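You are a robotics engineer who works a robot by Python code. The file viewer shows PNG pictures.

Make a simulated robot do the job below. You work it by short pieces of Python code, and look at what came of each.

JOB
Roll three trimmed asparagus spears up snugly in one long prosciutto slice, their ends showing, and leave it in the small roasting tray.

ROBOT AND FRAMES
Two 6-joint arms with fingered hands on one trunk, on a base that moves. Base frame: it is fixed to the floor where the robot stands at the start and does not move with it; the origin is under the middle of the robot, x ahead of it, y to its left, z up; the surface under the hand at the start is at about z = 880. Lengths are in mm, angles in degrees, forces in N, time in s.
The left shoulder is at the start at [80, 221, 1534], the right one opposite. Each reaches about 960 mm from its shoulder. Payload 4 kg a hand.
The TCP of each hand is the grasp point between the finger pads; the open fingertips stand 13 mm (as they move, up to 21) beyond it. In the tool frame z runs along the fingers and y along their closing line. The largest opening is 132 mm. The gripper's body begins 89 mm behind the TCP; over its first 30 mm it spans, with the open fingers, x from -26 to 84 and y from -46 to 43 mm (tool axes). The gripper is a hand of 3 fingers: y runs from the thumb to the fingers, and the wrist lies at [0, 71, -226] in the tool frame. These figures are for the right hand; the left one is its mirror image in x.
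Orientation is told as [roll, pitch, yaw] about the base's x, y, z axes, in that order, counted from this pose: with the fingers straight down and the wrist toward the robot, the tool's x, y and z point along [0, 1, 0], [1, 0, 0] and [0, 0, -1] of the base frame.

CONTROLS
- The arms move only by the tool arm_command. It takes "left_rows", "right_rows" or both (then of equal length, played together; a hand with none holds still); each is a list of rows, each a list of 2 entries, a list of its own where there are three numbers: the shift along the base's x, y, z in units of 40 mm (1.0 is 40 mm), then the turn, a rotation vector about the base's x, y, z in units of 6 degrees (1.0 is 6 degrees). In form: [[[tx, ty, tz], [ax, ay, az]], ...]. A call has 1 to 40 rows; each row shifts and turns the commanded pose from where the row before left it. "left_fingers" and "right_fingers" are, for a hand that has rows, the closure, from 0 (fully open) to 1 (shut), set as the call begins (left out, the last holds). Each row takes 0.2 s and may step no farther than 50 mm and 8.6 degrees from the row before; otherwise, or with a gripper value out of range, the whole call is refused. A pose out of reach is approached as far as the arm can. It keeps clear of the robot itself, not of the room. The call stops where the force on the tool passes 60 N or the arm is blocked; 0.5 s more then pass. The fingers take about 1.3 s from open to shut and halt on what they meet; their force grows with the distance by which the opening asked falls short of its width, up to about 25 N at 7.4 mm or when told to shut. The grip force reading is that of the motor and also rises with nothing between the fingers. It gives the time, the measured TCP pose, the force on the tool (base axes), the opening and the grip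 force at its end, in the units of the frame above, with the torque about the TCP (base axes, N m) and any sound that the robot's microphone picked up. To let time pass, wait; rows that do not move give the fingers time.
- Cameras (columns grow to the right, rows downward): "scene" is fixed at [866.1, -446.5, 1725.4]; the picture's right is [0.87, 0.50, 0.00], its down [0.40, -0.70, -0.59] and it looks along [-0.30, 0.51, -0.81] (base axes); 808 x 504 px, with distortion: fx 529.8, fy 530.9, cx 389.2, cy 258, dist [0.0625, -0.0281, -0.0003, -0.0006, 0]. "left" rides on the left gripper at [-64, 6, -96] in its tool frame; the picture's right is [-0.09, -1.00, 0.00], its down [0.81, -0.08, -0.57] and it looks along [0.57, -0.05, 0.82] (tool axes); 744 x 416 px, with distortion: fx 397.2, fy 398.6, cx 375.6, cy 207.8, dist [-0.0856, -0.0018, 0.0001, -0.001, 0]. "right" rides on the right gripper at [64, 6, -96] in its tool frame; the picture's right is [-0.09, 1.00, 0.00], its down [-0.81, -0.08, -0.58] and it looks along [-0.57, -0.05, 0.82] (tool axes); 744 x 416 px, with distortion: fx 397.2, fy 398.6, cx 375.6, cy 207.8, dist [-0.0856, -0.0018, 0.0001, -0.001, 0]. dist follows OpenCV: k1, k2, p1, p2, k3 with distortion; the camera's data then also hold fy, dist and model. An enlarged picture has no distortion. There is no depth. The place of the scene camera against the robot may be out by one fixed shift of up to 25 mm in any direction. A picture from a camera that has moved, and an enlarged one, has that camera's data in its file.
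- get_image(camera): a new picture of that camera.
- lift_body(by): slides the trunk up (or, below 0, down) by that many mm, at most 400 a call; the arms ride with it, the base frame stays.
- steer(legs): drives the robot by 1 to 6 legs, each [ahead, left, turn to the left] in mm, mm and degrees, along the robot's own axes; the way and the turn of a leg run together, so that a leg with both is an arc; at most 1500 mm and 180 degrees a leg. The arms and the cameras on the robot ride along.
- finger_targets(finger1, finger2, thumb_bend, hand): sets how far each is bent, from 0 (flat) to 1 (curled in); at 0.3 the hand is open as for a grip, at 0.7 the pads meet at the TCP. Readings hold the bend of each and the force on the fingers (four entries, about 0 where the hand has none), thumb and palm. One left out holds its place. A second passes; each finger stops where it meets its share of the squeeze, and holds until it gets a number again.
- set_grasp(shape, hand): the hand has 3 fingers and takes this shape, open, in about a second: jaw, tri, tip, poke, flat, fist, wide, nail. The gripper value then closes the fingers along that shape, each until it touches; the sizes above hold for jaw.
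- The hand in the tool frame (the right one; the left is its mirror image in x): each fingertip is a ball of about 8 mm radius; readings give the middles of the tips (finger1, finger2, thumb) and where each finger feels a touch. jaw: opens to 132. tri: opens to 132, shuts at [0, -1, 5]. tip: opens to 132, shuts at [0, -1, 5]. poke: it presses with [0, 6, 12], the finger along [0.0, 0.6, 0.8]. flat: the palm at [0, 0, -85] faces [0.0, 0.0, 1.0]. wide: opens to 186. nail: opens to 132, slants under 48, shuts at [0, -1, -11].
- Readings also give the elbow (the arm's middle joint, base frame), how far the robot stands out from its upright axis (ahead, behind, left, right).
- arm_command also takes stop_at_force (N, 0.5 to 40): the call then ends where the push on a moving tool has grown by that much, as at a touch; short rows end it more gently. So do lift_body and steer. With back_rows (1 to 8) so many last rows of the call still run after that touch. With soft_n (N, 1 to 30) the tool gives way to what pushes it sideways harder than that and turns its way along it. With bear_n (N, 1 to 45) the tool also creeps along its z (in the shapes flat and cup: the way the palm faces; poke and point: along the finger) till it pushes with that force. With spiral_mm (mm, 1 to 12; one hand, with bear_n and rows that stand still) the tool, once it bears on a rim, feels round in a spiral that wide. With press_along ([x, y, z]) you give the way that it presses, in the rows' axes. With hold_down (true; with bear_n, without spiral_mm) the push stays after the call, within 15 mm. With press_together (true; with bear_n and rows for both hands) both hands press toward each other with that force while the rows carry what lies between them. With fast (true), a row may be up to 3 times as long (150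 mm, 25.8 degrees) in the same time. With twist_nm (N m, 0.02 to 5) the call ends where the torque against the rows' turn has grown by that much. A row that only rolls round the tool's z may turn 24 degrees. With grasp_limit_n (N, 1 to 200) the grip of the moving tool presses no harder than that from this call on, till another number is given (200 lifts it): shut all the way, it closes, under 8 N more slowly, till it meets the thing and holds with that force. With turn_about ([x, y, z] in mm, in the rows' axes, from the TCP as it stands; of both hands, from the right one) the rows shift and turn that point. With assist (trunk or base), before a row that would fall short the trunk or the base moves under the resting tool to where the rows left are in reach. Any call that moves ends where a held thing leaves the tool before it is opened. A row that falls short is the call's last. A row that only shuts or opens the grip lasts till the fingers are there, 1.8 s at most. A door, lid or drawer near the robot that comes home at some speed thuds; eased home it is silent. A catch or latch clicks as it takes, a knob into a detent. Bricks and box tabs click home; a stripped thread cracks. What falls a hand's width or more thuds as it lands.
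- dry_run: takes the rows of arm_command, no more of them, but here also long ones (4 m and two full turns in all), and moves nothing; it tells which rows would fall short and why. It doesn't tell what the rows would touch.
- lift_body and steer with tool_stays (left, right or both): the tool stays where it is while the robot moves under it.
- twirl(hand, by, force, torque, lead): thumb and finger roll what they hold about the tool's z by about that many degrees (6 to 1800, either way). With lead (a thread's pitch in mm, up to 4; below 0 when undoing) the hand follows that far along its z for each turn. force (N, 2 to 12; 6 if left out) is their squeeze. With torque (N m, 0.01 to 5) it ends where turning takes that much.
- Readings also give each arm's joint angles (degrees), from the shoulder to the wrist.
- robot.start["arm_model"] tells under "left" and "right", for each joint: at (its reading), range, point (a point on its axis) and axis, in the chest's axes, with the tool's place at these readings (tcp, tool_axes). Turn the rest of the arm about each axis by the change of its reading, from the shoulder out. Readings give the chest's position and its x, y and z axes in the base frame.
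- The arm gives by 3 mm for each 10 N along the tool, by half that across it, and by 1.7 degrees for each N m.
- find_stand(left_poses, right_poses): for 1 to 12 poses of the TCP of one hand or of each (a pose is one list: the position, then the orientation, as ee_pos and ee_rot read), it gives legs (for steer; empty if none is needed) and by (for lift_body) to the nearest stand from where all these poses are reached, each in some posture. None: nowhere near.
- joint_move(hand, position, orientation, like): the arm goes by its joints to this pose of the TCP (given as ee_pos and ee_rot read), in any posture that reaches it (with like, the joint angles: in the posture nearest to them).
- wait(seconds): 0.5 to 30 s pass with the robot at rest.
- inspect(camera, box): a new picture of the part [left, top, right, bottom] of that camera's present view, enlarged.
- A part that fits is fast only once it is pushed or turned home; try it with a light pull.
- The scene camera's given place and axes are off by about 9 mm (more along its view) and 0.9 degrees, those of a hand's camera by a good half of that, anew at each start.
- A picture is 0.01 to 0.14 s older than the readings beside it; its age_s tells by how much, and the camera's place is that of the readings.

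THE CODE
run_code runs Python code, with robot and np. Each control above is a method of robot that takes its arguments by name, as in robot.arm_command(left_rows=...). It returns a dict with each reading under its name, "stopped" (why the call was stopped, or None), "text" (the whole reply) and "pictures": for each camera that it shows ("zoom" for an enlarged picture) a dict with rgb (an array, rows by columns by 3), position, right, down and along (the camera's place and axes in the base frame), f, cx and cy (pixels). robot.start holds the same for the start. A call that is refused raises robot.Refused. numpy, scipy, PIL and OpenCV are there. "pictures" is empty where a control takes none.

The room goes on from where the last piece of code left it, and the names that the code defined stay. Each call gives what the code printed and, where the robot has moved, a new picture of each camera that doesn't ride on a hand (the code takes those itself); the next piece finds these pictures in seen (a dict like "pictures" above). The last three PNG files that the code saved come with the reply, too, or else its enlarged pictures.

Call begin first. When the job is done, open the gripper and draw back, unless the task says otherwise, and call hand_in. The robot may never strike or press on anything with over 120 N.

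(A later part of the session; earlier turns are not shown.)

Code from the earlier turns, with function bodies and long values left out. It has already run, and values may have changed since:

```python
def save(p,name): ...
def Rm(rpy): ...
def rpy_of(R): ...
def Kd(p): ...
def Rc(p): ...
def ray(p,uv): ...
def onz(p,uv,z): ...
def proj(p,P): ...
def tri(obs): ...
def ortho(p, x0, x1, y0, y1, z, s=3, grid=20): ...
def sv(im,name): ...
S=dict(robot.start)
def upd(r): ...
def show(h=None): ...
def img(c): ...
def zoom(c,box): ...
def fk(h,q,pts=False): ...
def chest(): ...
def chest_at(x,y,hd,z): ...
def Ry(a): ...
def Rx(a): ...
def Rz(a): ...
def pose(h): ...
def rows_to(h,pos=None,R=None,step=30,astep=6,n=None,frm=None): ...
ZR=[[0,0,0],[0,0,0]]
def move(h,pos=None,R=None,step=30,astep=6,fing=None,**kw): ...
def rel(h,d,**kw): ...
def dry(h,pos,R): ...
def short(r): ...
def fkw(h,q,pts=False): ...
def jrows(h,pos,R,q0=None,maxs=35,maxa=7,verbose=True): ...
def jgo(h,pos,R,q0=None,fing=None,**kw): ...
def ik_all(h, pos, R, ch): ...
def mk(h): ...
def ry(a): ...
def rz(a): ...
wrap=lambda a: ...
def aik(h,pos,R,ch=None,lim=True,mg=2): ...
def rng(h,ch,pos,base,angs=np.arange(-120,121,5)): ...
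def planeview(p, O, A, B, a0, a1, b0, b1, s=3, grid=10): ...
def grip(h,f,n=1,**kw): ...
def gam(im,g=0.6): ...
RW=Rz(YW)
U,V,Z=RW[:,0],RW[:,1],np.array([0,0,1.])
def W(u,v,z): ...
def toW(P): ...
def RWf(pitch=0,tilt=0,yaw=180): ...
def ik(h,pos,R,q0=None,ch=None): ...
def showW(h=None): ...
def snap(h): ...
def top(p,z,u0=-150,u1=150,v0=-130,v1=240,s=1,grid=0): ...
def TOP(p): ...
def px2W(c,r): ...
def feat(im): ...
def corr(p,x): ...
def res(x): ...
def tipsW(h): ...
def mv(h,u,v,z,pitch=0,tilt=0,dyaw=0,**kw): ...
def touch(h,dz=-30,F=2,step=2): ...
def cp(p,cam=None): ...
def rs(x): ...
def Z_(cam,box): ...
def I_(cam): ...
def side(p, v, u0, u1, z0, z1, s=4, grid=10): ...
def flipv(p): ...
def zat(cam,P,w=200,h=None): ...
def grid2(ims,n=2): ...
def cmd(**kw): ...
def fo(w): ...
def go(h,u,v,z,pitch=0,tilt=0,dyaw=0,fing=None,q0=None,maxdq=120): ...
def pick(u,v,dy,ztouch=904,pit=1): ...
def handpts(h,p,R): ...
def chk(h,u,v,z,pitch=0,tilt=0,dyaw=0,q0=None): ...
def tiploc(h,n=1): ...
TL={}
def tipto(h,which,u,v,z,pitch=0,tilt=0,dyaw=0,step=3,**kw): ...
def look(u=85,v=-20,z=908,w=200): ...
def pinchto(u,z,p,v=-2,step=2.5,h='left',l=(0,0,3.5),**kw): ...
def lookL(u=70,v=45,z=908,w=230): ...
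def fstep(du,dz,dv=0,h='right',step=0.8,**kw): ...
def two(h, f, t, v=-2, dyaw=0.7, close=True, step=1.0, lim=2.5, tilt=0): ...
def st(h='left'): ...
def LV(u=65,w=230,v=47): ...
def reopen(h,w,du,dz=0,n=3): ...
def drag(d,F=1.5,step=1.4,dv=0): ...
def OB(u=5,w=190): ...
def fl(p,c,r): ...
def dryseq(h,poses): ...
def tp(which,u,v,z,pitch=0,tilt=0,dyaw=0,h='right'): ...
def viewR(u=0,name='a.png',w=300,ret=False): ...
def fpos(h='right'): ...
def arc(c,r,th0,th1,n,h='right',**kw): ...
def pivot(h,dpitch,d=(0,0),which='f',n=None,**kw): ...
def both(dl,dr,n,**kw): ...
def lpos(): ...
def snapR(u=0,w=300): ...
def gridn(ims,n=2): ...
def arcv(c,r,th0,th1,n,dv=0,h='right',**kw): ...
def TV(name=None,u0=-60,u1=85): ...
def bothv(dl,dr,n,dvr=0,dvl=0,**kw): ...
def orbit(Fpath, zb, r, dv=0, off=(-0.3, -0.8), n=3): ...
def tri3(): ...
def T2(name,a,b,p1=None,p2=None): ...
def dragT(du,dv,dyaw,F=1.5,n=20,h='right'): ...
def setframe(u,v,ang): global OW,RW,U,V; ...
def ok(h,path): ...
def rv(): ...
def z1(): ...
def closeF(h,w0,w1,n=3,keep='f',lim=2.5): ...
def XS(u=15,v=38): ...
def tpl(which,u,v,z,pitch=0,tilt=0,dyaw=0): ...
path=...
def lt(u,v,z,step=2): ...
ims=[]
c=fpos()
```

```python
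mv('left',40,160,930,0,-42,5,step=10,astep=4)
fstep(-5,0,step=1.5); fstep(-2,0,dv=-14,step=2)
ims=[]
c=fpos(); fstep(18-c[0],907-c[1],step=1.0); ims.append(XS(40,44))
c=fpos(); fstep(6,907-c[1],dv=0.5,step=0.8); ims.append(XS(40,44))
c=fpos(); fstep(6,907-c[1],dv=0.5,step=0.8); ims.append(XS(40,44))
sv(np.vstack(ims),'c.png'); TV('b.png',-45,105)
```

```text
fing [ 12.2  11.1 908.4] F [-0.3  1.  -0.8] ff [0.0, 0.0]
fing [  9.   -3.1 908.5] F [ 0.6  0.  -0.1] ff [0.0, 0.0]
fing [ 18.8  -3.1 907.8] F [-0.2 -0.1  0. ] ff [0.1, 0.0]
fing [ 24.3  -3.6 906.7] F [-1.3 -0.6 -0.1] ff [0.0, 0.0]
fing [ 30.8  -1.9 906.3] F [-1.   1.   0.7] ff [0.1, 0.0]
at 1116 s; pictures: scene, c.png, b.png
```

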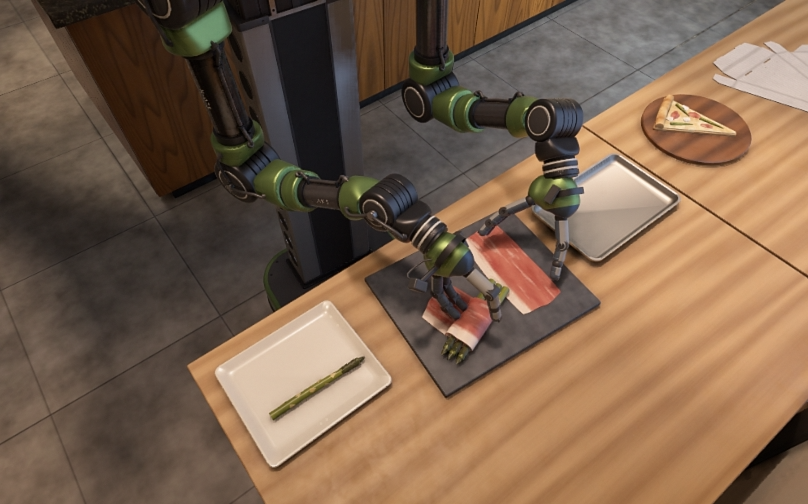

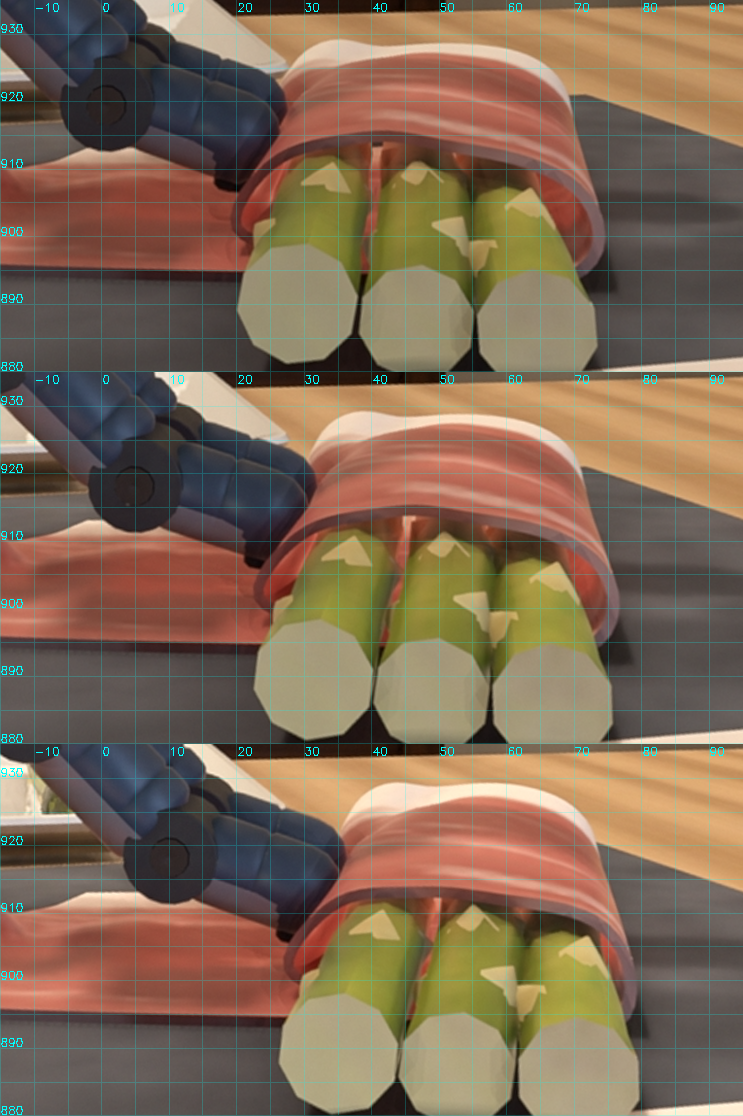

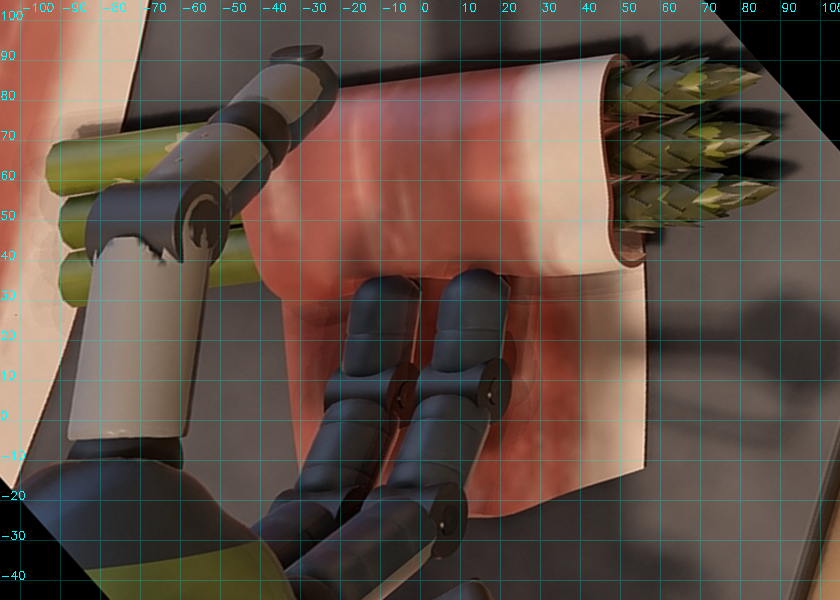

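```python
path=[(W(48,110,965),RWf(0,-15,180+7)),(W(50,64,940),RWf(0,0,180+7)),(W(50,64,907),RWf(0,0,180+7)),(W(65,66,907),RWf(0,0,180+7))]
print(ok('left',path))
move('left',*path[0],step=10,astep=4,fing=fo(52)); move('left',*path[1],step=8,astep=4)
mv('left',50.3,64,911.5,1,0,7,step=3); st('left')
ims=[I_('left')['rgb']]
cmd(left_rows=[ZR]*8,left_fingers=fo(24),grasp_limit_n=2.5); st('left'); ims.append(I_('left')['rgb'])
sv(gridn(ims,2),'a.png'); TV('b.png',-45,105)
```

```text
(8, 'every row is in reach')
left thumb [ 86.1  68.2 906.9] fing [ 17.9  59.6 906.8] w 51.7 gf 0.0 F [-0.4 -0.1 -0.7] ff [0.1, 0.1, 0.0]
left thumb [ 78.4  67.8 907.6] fing [ 24.9  60.6 906.8] w 36.7 gf 3.1 F [0.2 0.6 1.2] ff [1.4, 1.9, 3.1]
at 1130 s; pictures: scene, a.png, b.png
```

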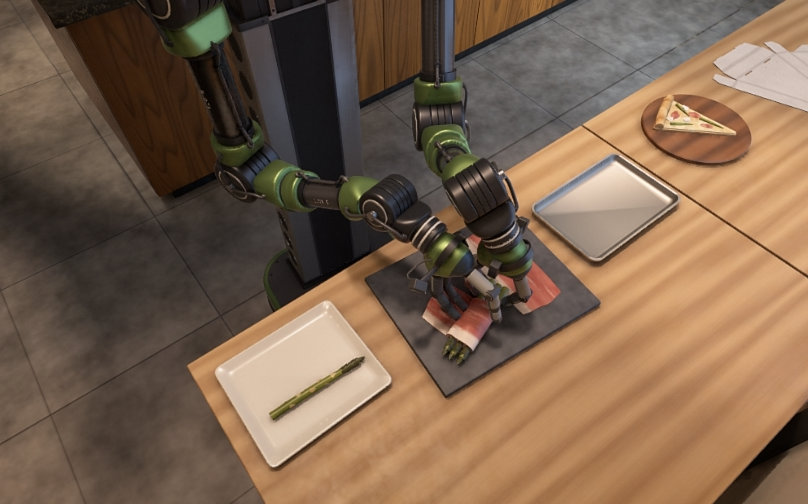

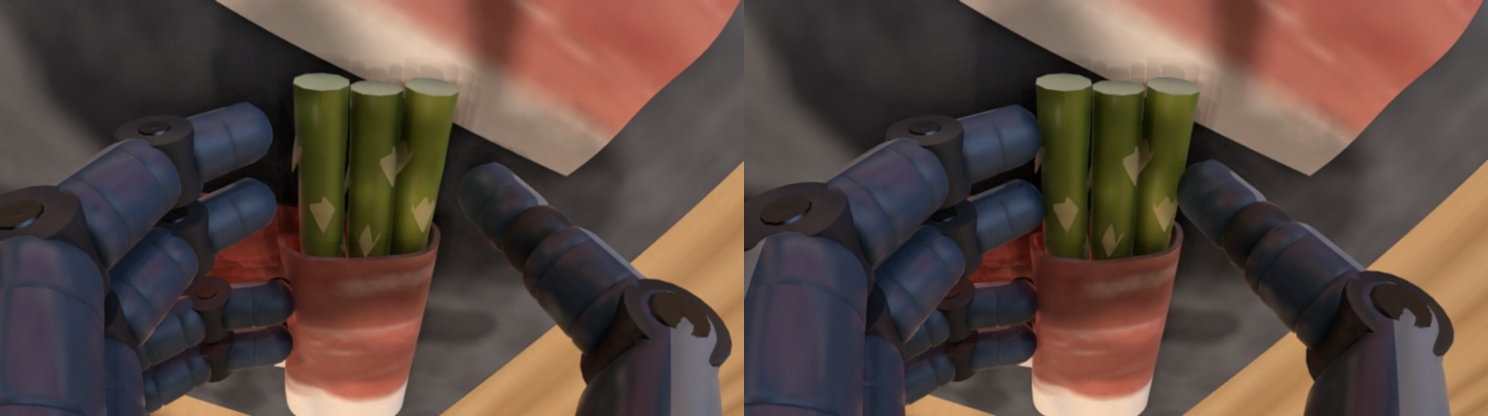

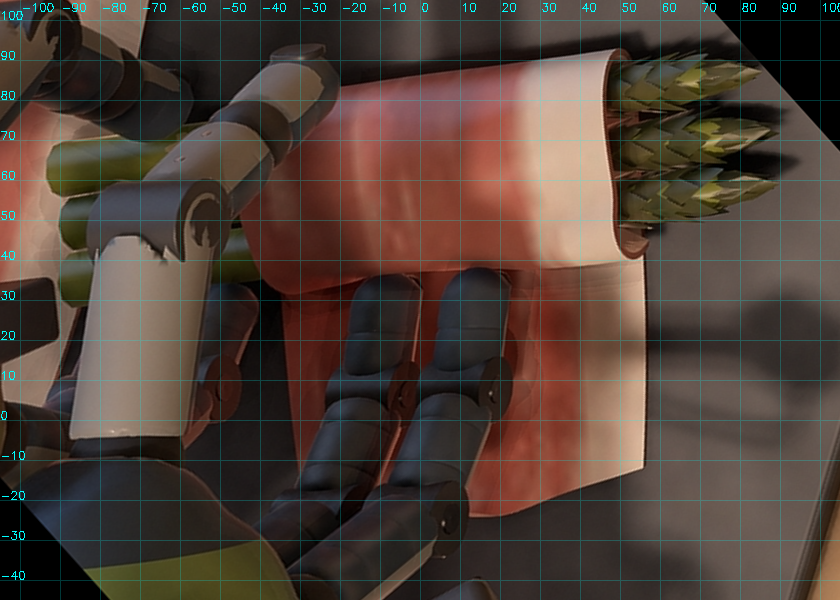

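```python
ims=[]
for i in range(5):
    cmd(left_rows=[[[0,0,-0.5/40],[0,0,0]]]*2+[ZR]*3); t=tipsW('left'); print(t[2][2],(t[0][2]+t[1][2])/2,'w',S['left_width'],'F',np.array(S['left_mean force'])@RW)
    ims.append(zat('left',W(50,70,905),330)['rgb'])
    if S['left_width']<32 or (np.array(S['left_mean force'])@RW)[2]>5: break
sv(gridn(ims,2),'a.png'); TV('b.png',-45,105)
```

```text
906.9579643441193 906.2262916936779 w 36.6 F [0.3 0.3 0.8]
905.0579643441192 904.77421813582 w 36.9 F [ 0.6 -0.2  2.7]
904.6067297216446 904.2268839846195 w 36.4 F [ 0.4 -0.   5.1]
at 1137 s; pictures: scene, a.png, b.png
```

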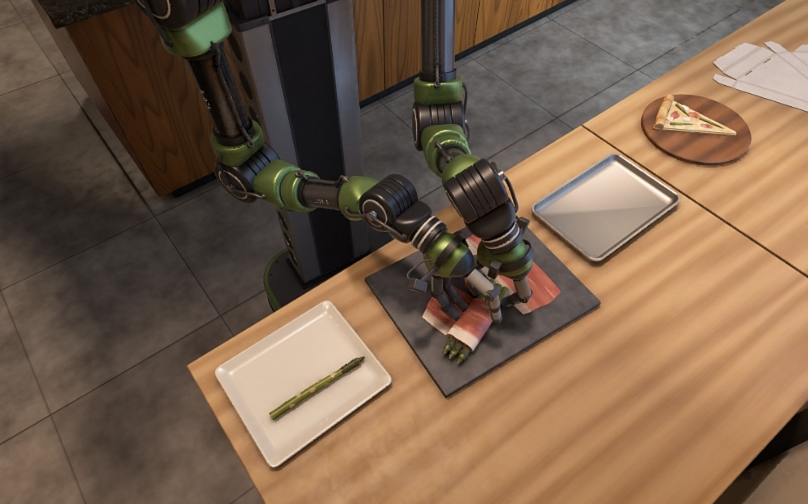

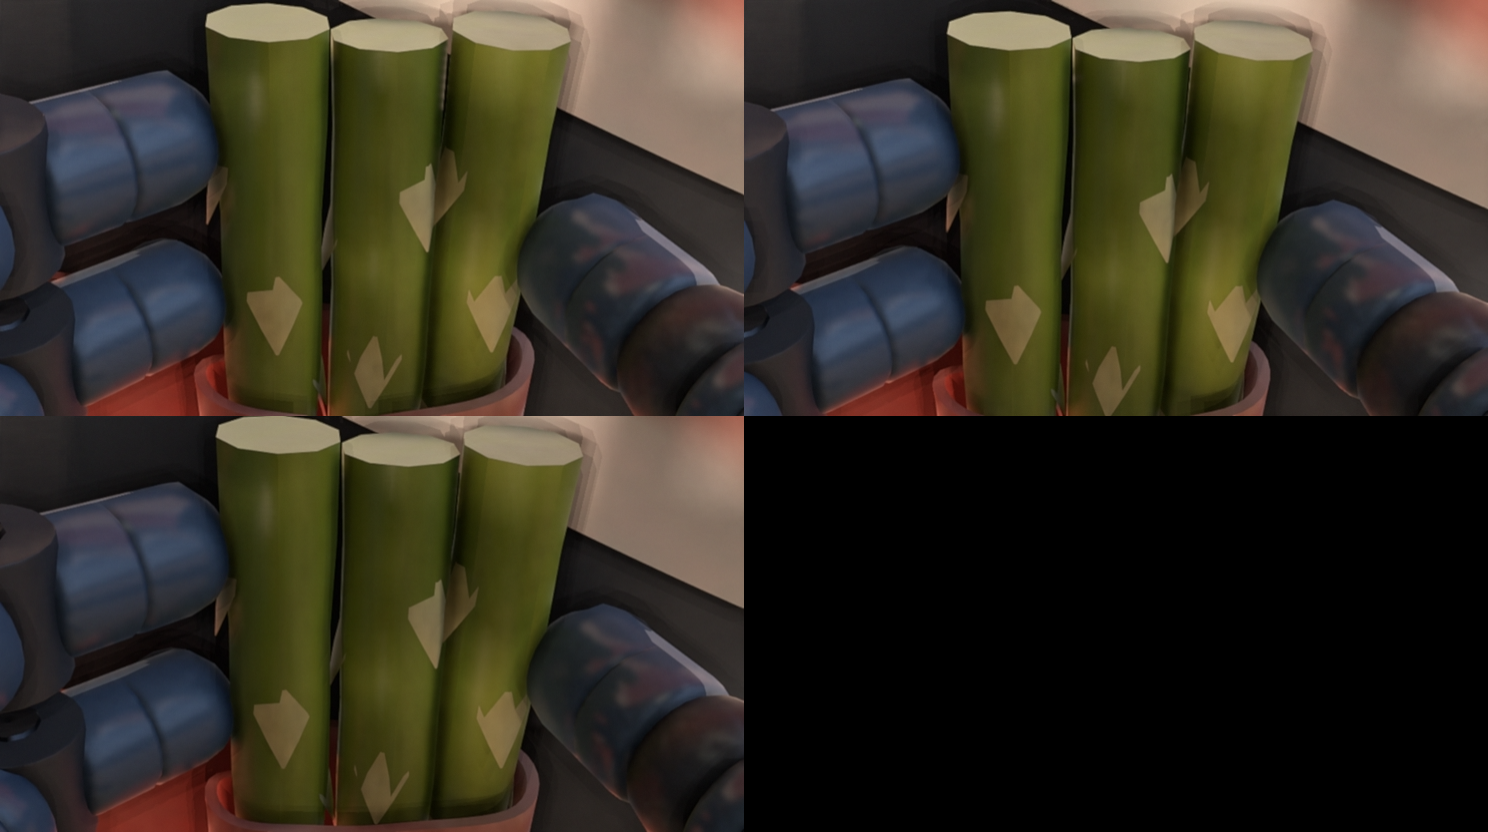

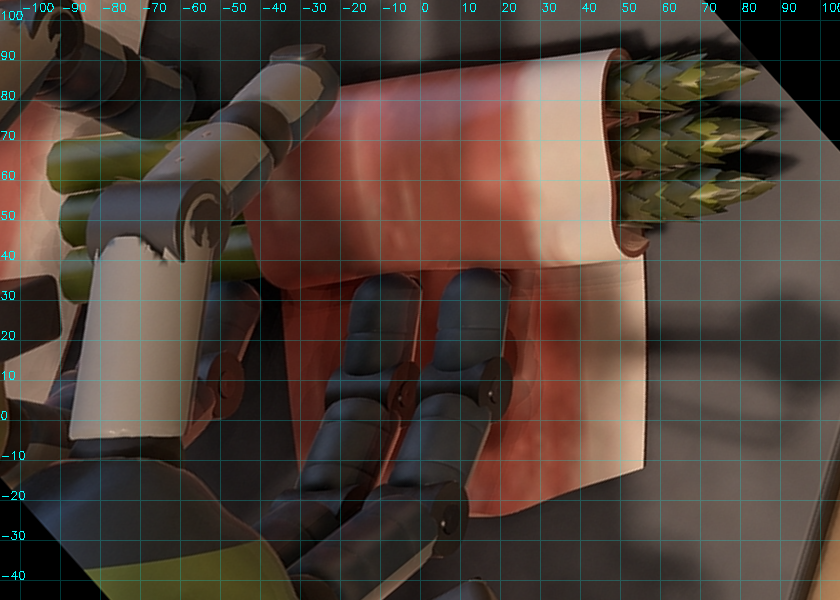

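```python
rel('left',[0,0,1.2],step=1); cmd(left_rows=[ZR]*3,left_fingers=fo(46))
t=tipsW('left'); rel('left',[0,0,903.2-t[2][2]],step=0.7); st('left')
cmd(left_rows=[ZR]*7,left_fingers=fo(22),grasp_limit_n=2.5); st('left')
def pivotW(h,dpitch,d=(0,0),which='f',n=None,dy=7,**kw):
    p,R=pose(h);L=tiploc(h);l=L[2] if which=='t' else (L[0]+L[1])/2
    ax=RW@Rz(dy)@np.array([0,1,0.]);uu=RW@Rz(dy)@np.array([1.,0,0])
    return cmd(**{h+'_rows':[[list((uu*d[0]+Z*d[1])/n/40),list(ax*dpitch/n/6)]]*n+[ZR]*2},turn_about=list(R@l),**kw)
ims=[]
for i in range(4):
    pivotW('left',-3,n=3); st('left'); ims.append(zat('left',W(52,62,906),400)['rgb'])
    if S['left_width']<30: break
sv(gridn(ims,2),'a.png'); TV('b.png',-45,105)
```

```text
left thumb [ 82.9  67.3 903.7] fing [ 20.   60.7 902.8] w 45.7 gf 0.0 F [ 0.9 -0.   0.2] ff [0.1, 0.0, 0.1]
left thumb [ 77.6  67.8 902.9] fing [ 22.4  60.5 902.2] w 39.2 gf 2.5 F [0.3 0.6 0.6] ff [1.5, 0.9, 2.9]
left thumb [ 77.7  67.3 905.3] fing [ 22.6  60.1 901.8] w 39.3 gf 2.1 F [ 0.3  0.3 -0.1] ff [1.6, 1.0, 2.7]
left thumb [ 77.7  67.3 907.5] fing [ 22.9  60.2 901. ] w 39.3 gf 2.4 F [ 0.6 -0.2 -0.5] ff [1.5, 0.9, 2.7]
left thumb [ 78.6  67.7 910.9] fing [ 24.1  60.6 901.7] w 39.4 gf 2.3 F [ 0.4  0.8 -0.1] ff [1.6, 1.1, 2.4]
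left thumb [ 79.   68.4 912.4] fing [ 24.8  61.2 901.9] w 39.5 gf 2.3 F [ 0.5 -0.3 -0.6] ff [1.2, 0.9, 2.5]
at 1156 s; pictures: scene, a.png, b.png
```

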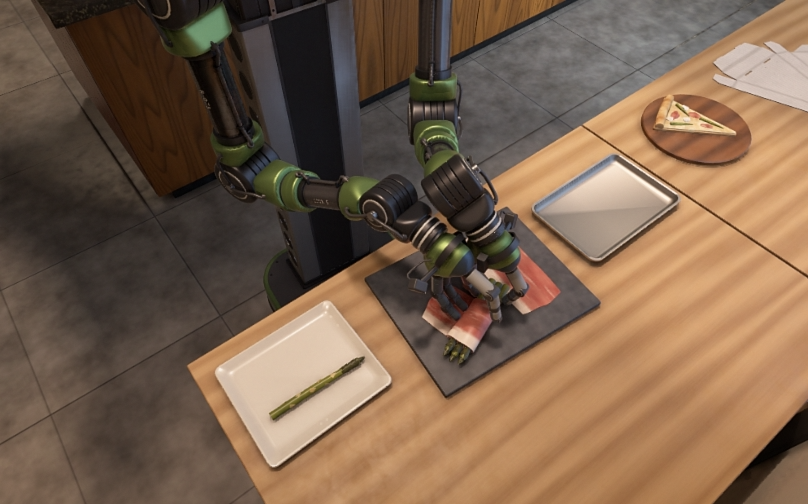

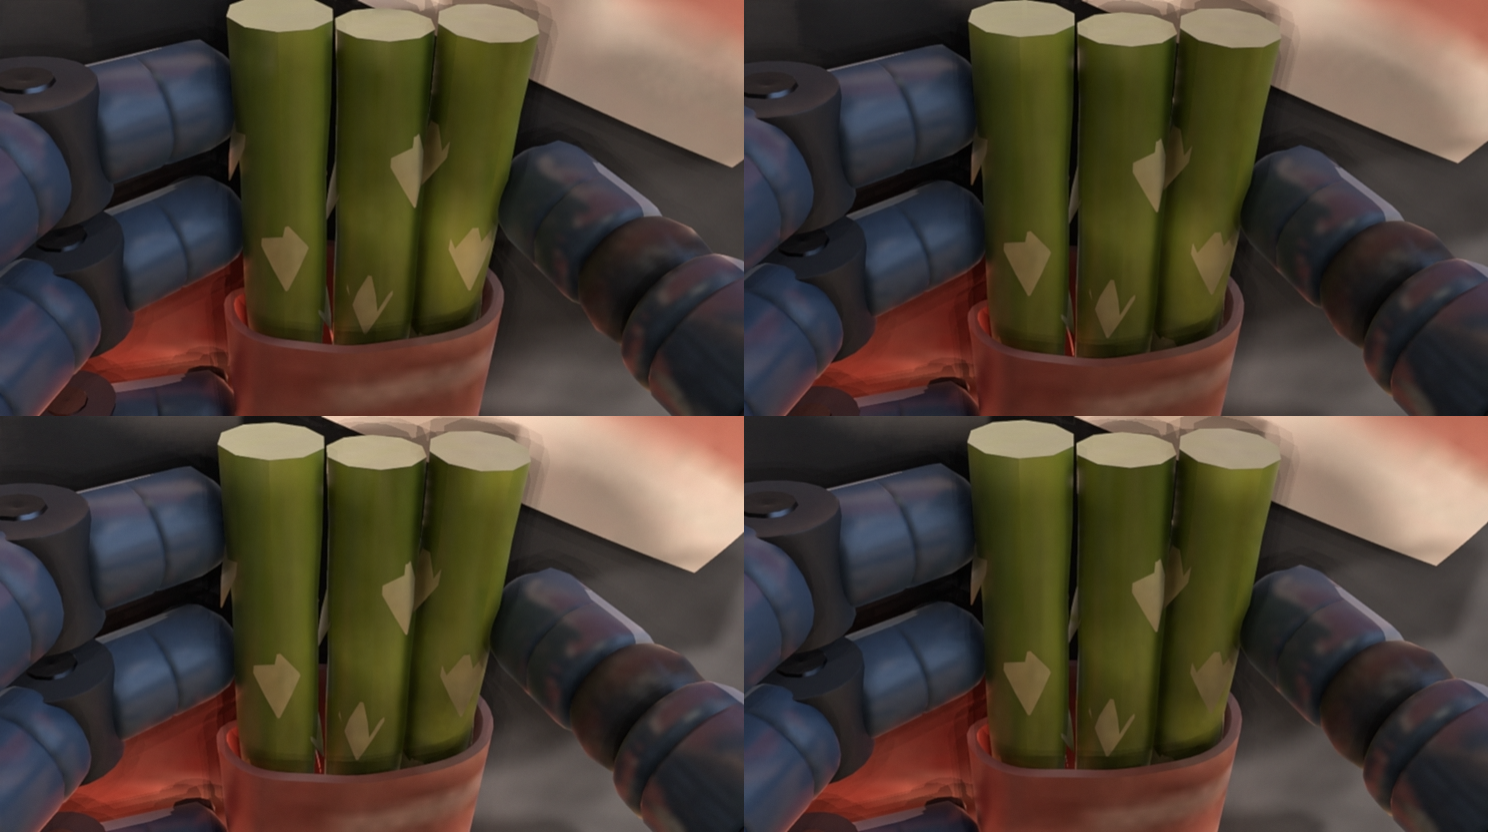

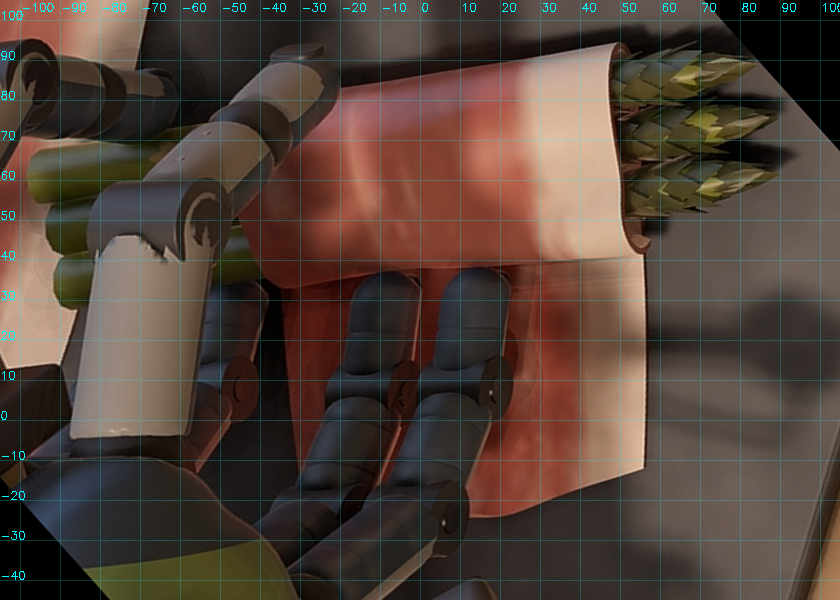

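```python
pivotW('left',11,d=(-1,0.8),n=10); st('left')
cmd(left_rows=[ZR]*3,left_fingers=fo(48)); rel('left',[0,0,25],step=4)
mv('left',0,100,945,2,-10,8,step=10,astep=4,fing=0); grip('left',0,3); TL['left']=tiploc('left')
lt(35,108,935,8); TV('b.png',-45,105); sv(I_('left')['rgb'],'a.png')
```

```text
left thumb [ 80.4  66.1 904.2] fing [ 24.   59.3 904.3] w 39.5 gf 2.3 F [ 0.8 -1.   1.1] ff [1.4, 1.0, 3.7]
at 1168 s; pictures: scene, b.png, a.png
```

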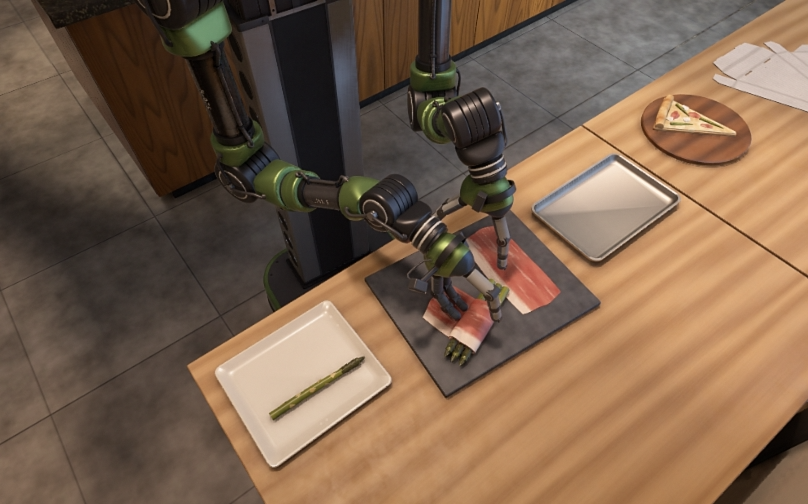

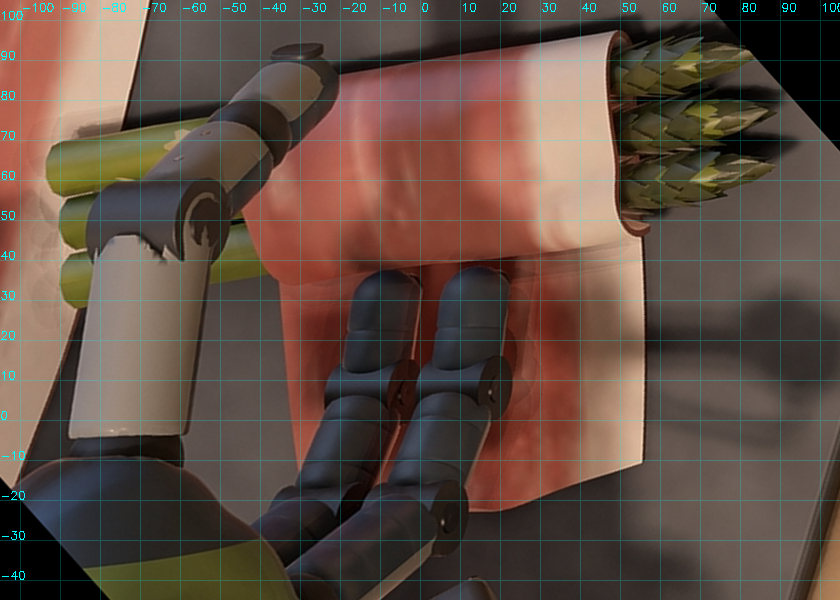

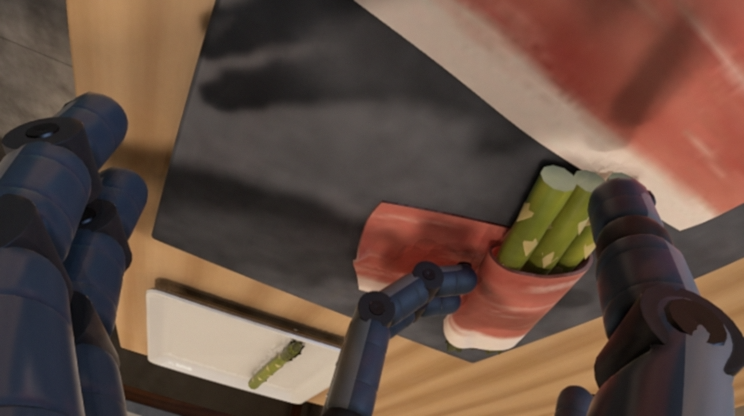

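```python
fstep(2,0,step=0.7)
lt(27.5,103,915,5); lt(27.8,101.5,906.8,2.5); lt(31,81,906.3,1.2); st('left')
lt(28.5,92,909,2); lt(28,100,925,5); lt(61.5,106,925,6); lt(61.5,105,906.8,3); lt(65,83,906.5,1.2); st('left')
lt(64.5,90,909,2); lt(62,105,935,6)
def TV2(name,u0=-45,u1=110):
    ps=Z_('scene',[400,262,530,380]); im=top(ps,910,u0,u1,-115,105,s=3.7,grid=10); sv(im,name)
TV2('b.png'); sv(I_('left')['rgb'],'a.png')
```

```text
fing [ 31.5  -2.1 907.6] F [-0.   0.2 -0.2] ff [0.0, 0.0]
left thumb [ 33.7  82.7 906.6] fing [-112.7   56.5  919. ] w 131.5 gf 0.0 F [-0.5 -0.1 -0.2] ff [0.1, 0.1, 0.4]
left thumb [ 65.7  82.  907. ] fing [-80.8  56.  919.2] w 129.6 gf 0.2 F [0.2 0.9 0. ] ff [0.0, 0.0, 0.3]
at 1190 s; pictures: scene, b.png, a.png
```

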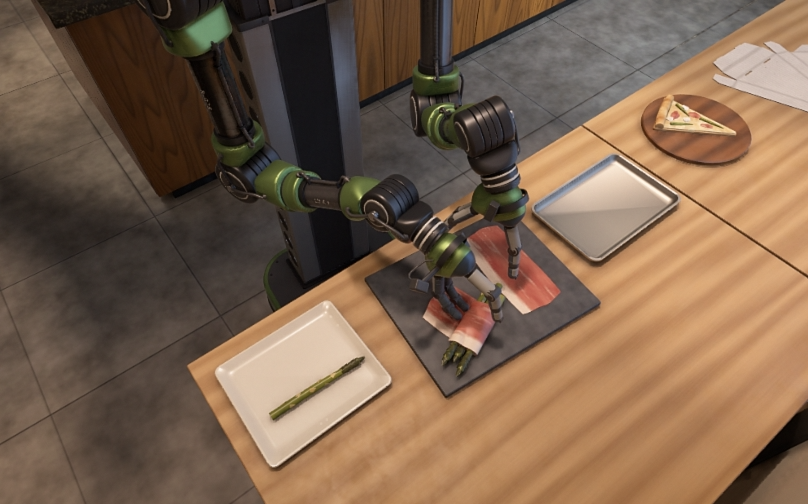

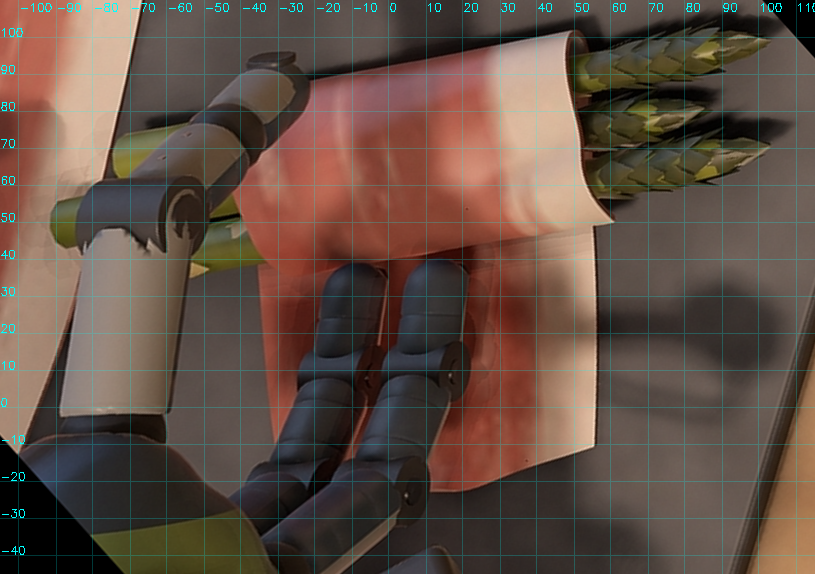

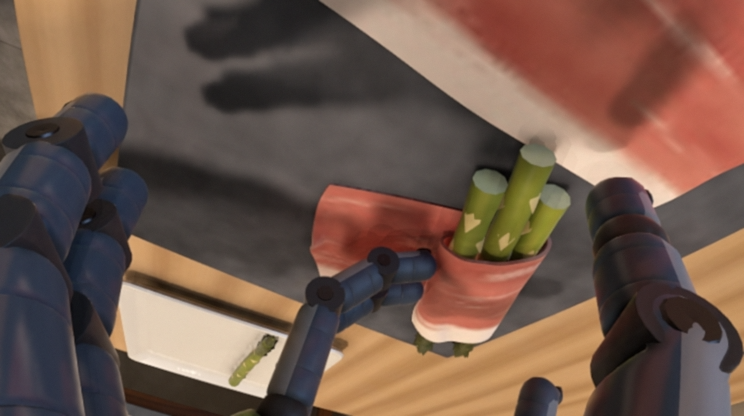

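```python
ps=Z_('scene',[430,322,490,369]); sv(ps['rgb'],'a.png')
sv(gam(flipv(I_('right')),0.8),'b.png')
mv('left',45,100,960,0,-5,10,step=10,astep=4)
r=upd(robot.set_grasp(shape='tip',hand='left')); print(S['left_fingertips'],S['left_width'],S['left_bend'])
for w in (60,30,14):
    grip('left',fo(w),4); print(S['left_fingertips'],S['left_width'])
grip('left',fo(30),3)
sv(I_('left')['rgb'],'c.png')
```

```text
[[-12.2, 74.2, 4.7], [12.1, 73.8, 5.9], [-0.1, -75.2, 3.9]] 131.5 [0.3, 0.3, 0.28]
[[-12.4, 38.0, 4.8], [12.0, 39.4, 5.6], [0.0, -39.1, 4.0]] 60.7
[[-12.1, 22.7, 4.9], [12.5, 23.4, 5.8], [-0.2, -22.5, 3.3]] 30.7
[[-11.6, 14.6, 5.1], [12.0, 15.4, 5.2], [-0.3, -15.6, 3.2]] 15.9
at 1200 s; pictures: scene, a.png, b.png, c.png
```

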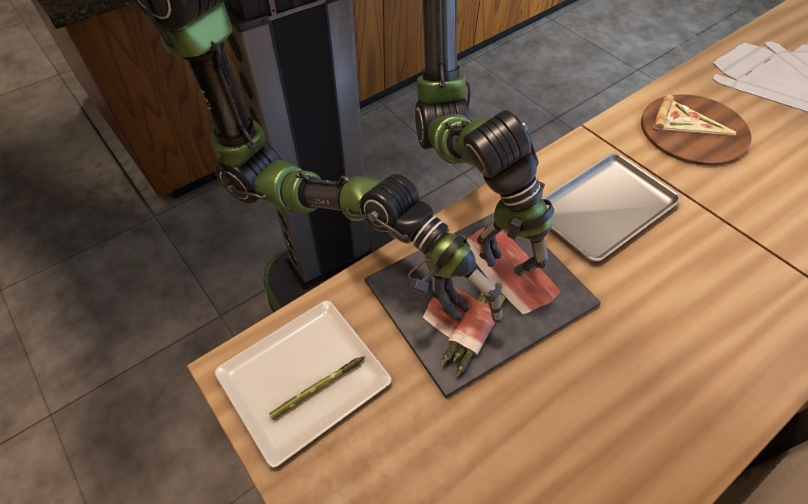

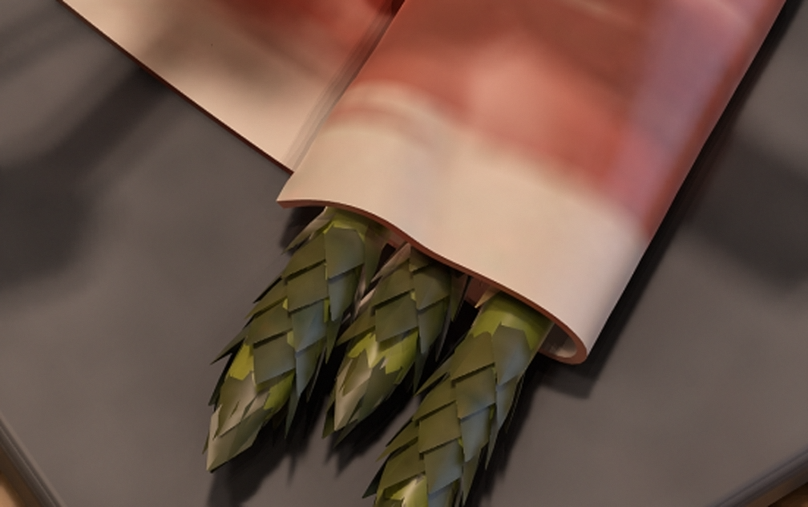

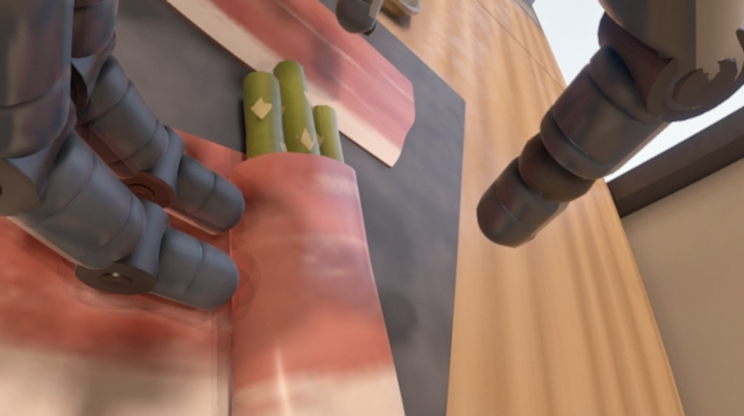

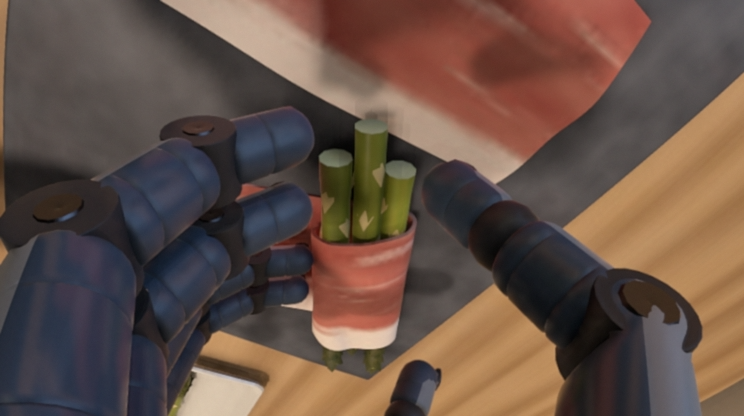

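```python
upd(robot.set_grasp(shape='jaw',hand='left'))
fstep(-6,2,step=1.5); fstep(-10,30,step=6)
path=[(W(15,-60,975),RWf(-30,10,180-12)),(W(45,-135,945),RWf(-10,32,180-20))]
print(ok('right',path))
move('right',*path[0],step=12,astep=4,fing=0); move('right',*path[1],step=10,astep=4); showW('right')
mv('left',35,150,950,0,-35,10,step=10,astep=4,fing=0); mv('left',35,165,930,0,-42,10,step=10,astep=4)
sv(gam(look(60,-52,902,220),0.8),'a.png'); sv(XS(50,44),'c.png'); TV2('b.png')
```

```text
fing [ 26.9  -2.8 909.5] F [-0.6 -0.4 -1.1] ff [0.0, 0.0]
fing [ 17.   -2.3 939.8] F [-0.4  0.8  0.8] ff [0.0, 0.0]
(8, 'every row is in reach')
right W [  44.9 -133.9  946.5] pitch,tilt,dyaw [-10.2  32.2 -20.3] F [ 0.6 -0.3  1.2] w 130.0 gf 0.1 ff [0.0, 0.0, 0.0, 0.0, 0.0, 0.1] J [   6.3   15.6  105.3   29.   -79.7 -166.8]
at 1211 s; pictures: scene, a.png, c.png, b.png
```

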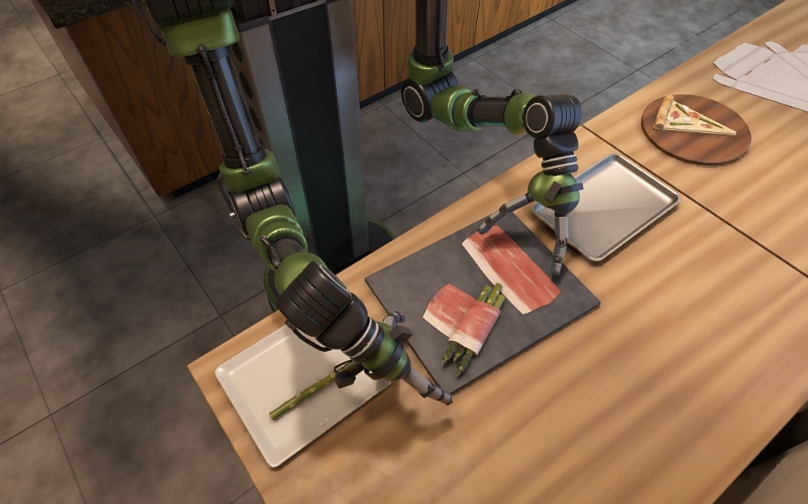

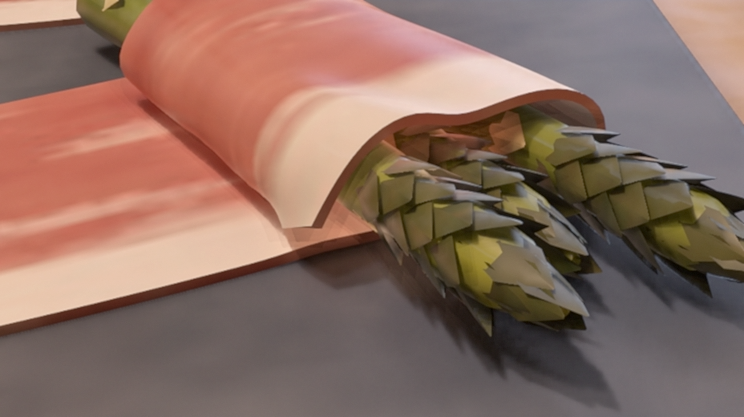

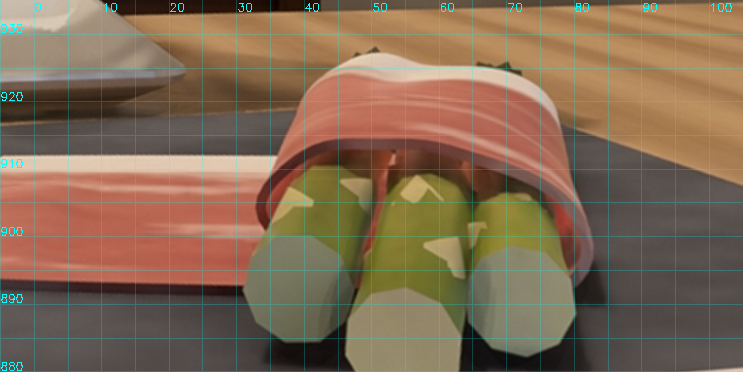

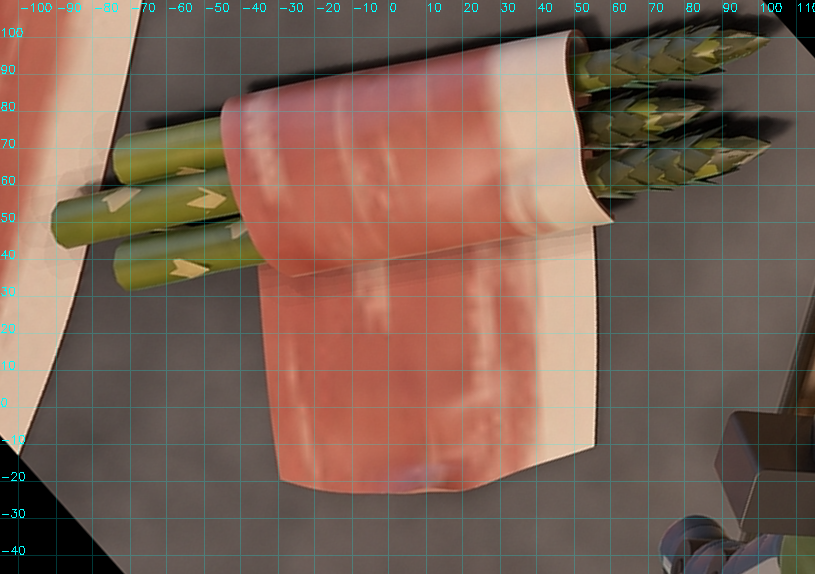

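```python
TL['left']=tiploc('left')
path=[(W(80,100,975),RWf(0,-10,180+10)),tpl('f',71,-22,945,4,0,9),tpl('f',71,-22,922,4,0,9),tpl('f',48,-22,919,4,0,4)]
print(ok('left',path))
for P,R in path[:2]: move('left',P,R,step=12,astep=4)
move('left',*path[2],step=3); touch('left',-7,1.0,1); st('left')
def RV(u=55,w=240): return gam(look(u,-52,902,w),0.8)
ims=[RV()]
dragT(-11,0,-2,F=1.3,n=11,h='left'); ims.append(RV())
dragT(-10,0,-2,F=1.3,n=10,h='left'); ims.append(RV())
ims.append(flipv(I_('left')))
sv(gridn(ims,2),'a.png'); TV2('b.png')
```

```text
(10, 'every row is in reach')
NOTE: ["stopped in row 7 (left hand): the force on the tool changed by as much as was asked; the commanded pose now lies on the row's line, as far along as the tool got"]
left thumb [220.2   2.9 908. ] fing [ 74.3 -20.1 918.1] w 131.0 gf 0.1 F [-0.3  0.1  0.8] ff [0.1, 0.1, 0.1]
left thumb [209.   -1.9 909.9] fing [ 62.4 -19.8 919.7] w 131.6 gf 0.1 F [-0.5 -0.6  1.2] ff [0.0, 0.0, 0.0]
left thumb [199.8  -8.3 908.8] fing [ 51.7 -20.9 918.7] w 131.7 gf 0.1 F [ 0.6 -0.3  2.8] ff [0.0, 0.1, 0.1]
at 1227 s; pictures: scene, a.png, b.png
```

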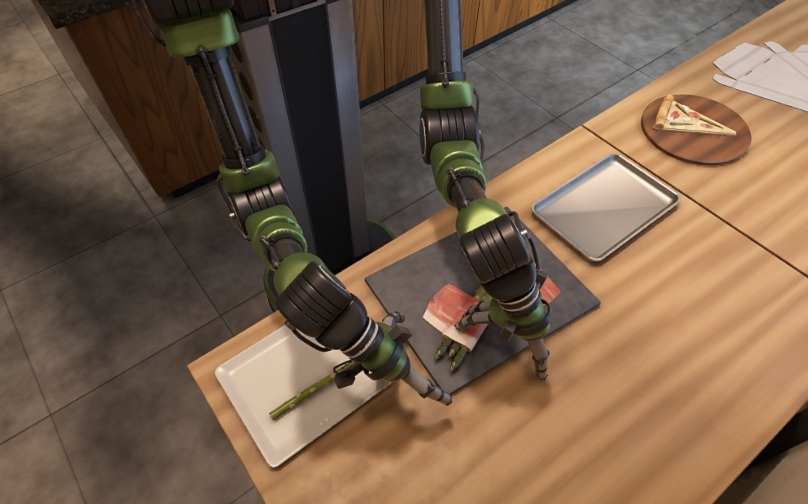

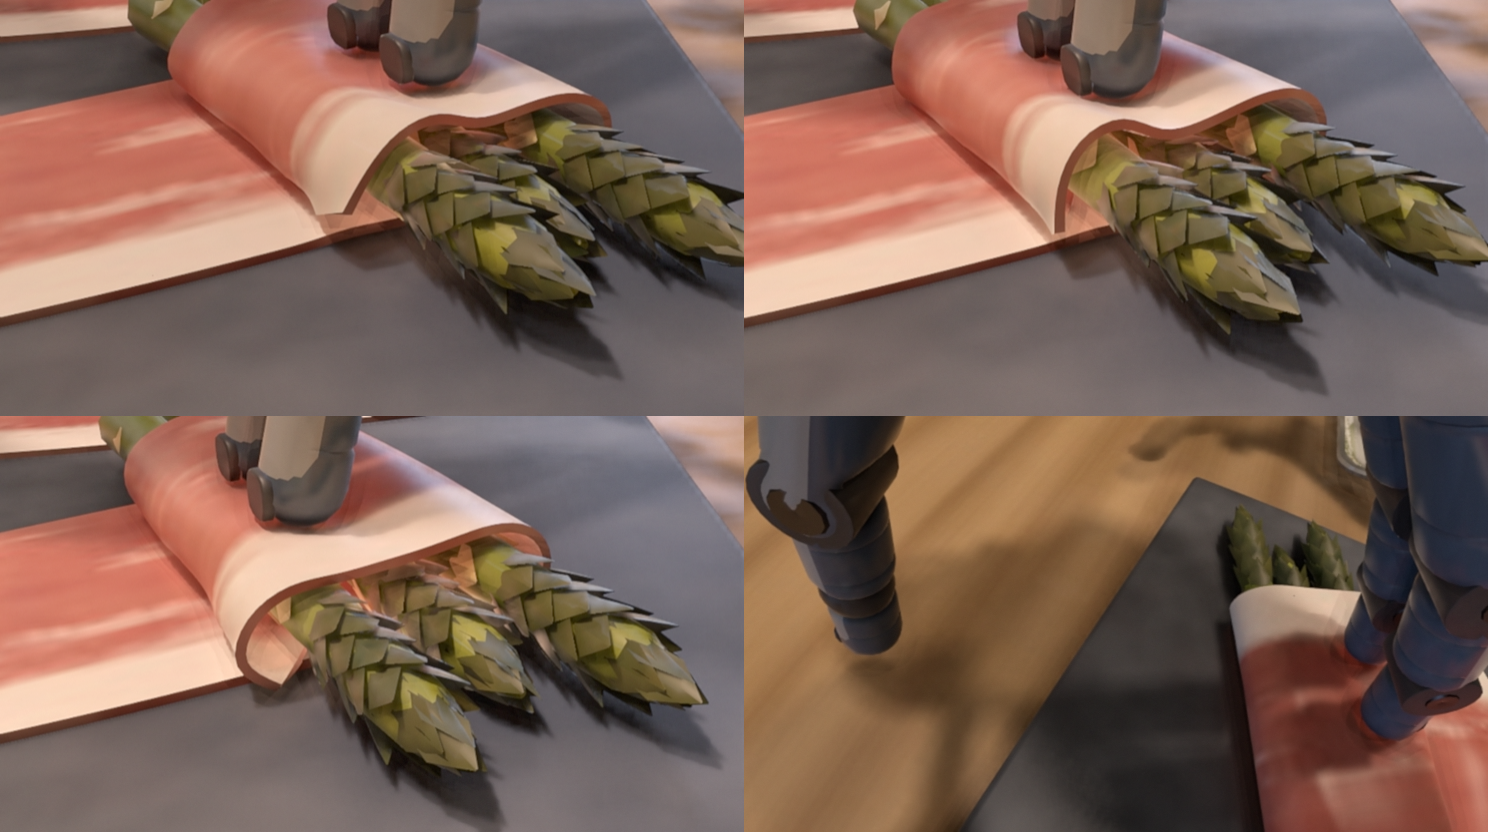

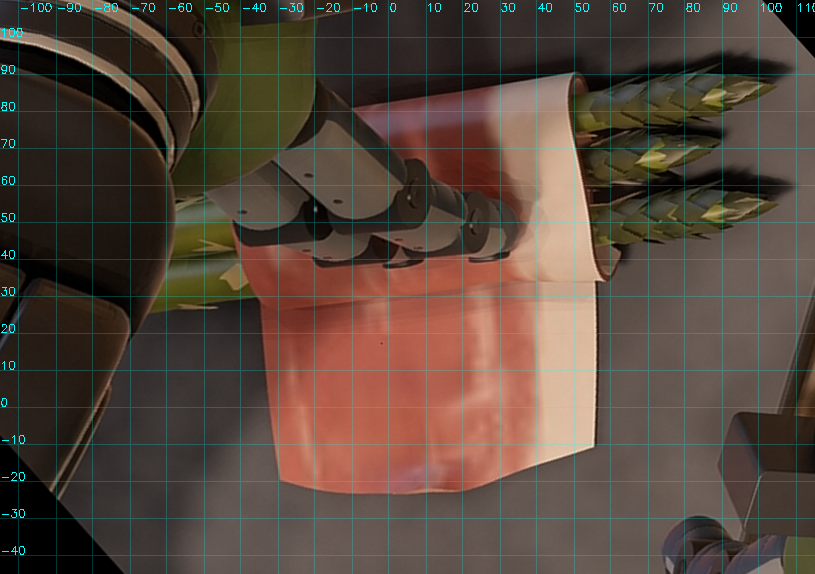

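```python
rel('left',[0,0,28],step=5)
mv('left',70,60,965,0,0,0,step=12,astep=4,fing=fo(26))
mv('left',40,90,945,0,0,-15,step=10,astep=4); showW('left')
pl=I_('left'); sv(pl['rgb'],'a.png'); sv(top(pl,903,0,100,20,120,s=7,grid=10),'c.png'); TV2('b.png')
```

```text
left W [ 39.5  89.8 944.1] pitch,tilt,dyaw [ -0.3   0.1 -14.6] F [ 0.2  0.5 -0.9] w 27.4 gf 0.1 ff [0.0, 0.1, 0.0, 0.1, 0.0, 0.0] J [ -22.2   12.8  115.8  -15.   -90.6 -162. ]
at 1233 s; pictures: scene, a.png, c.png, b.png
```

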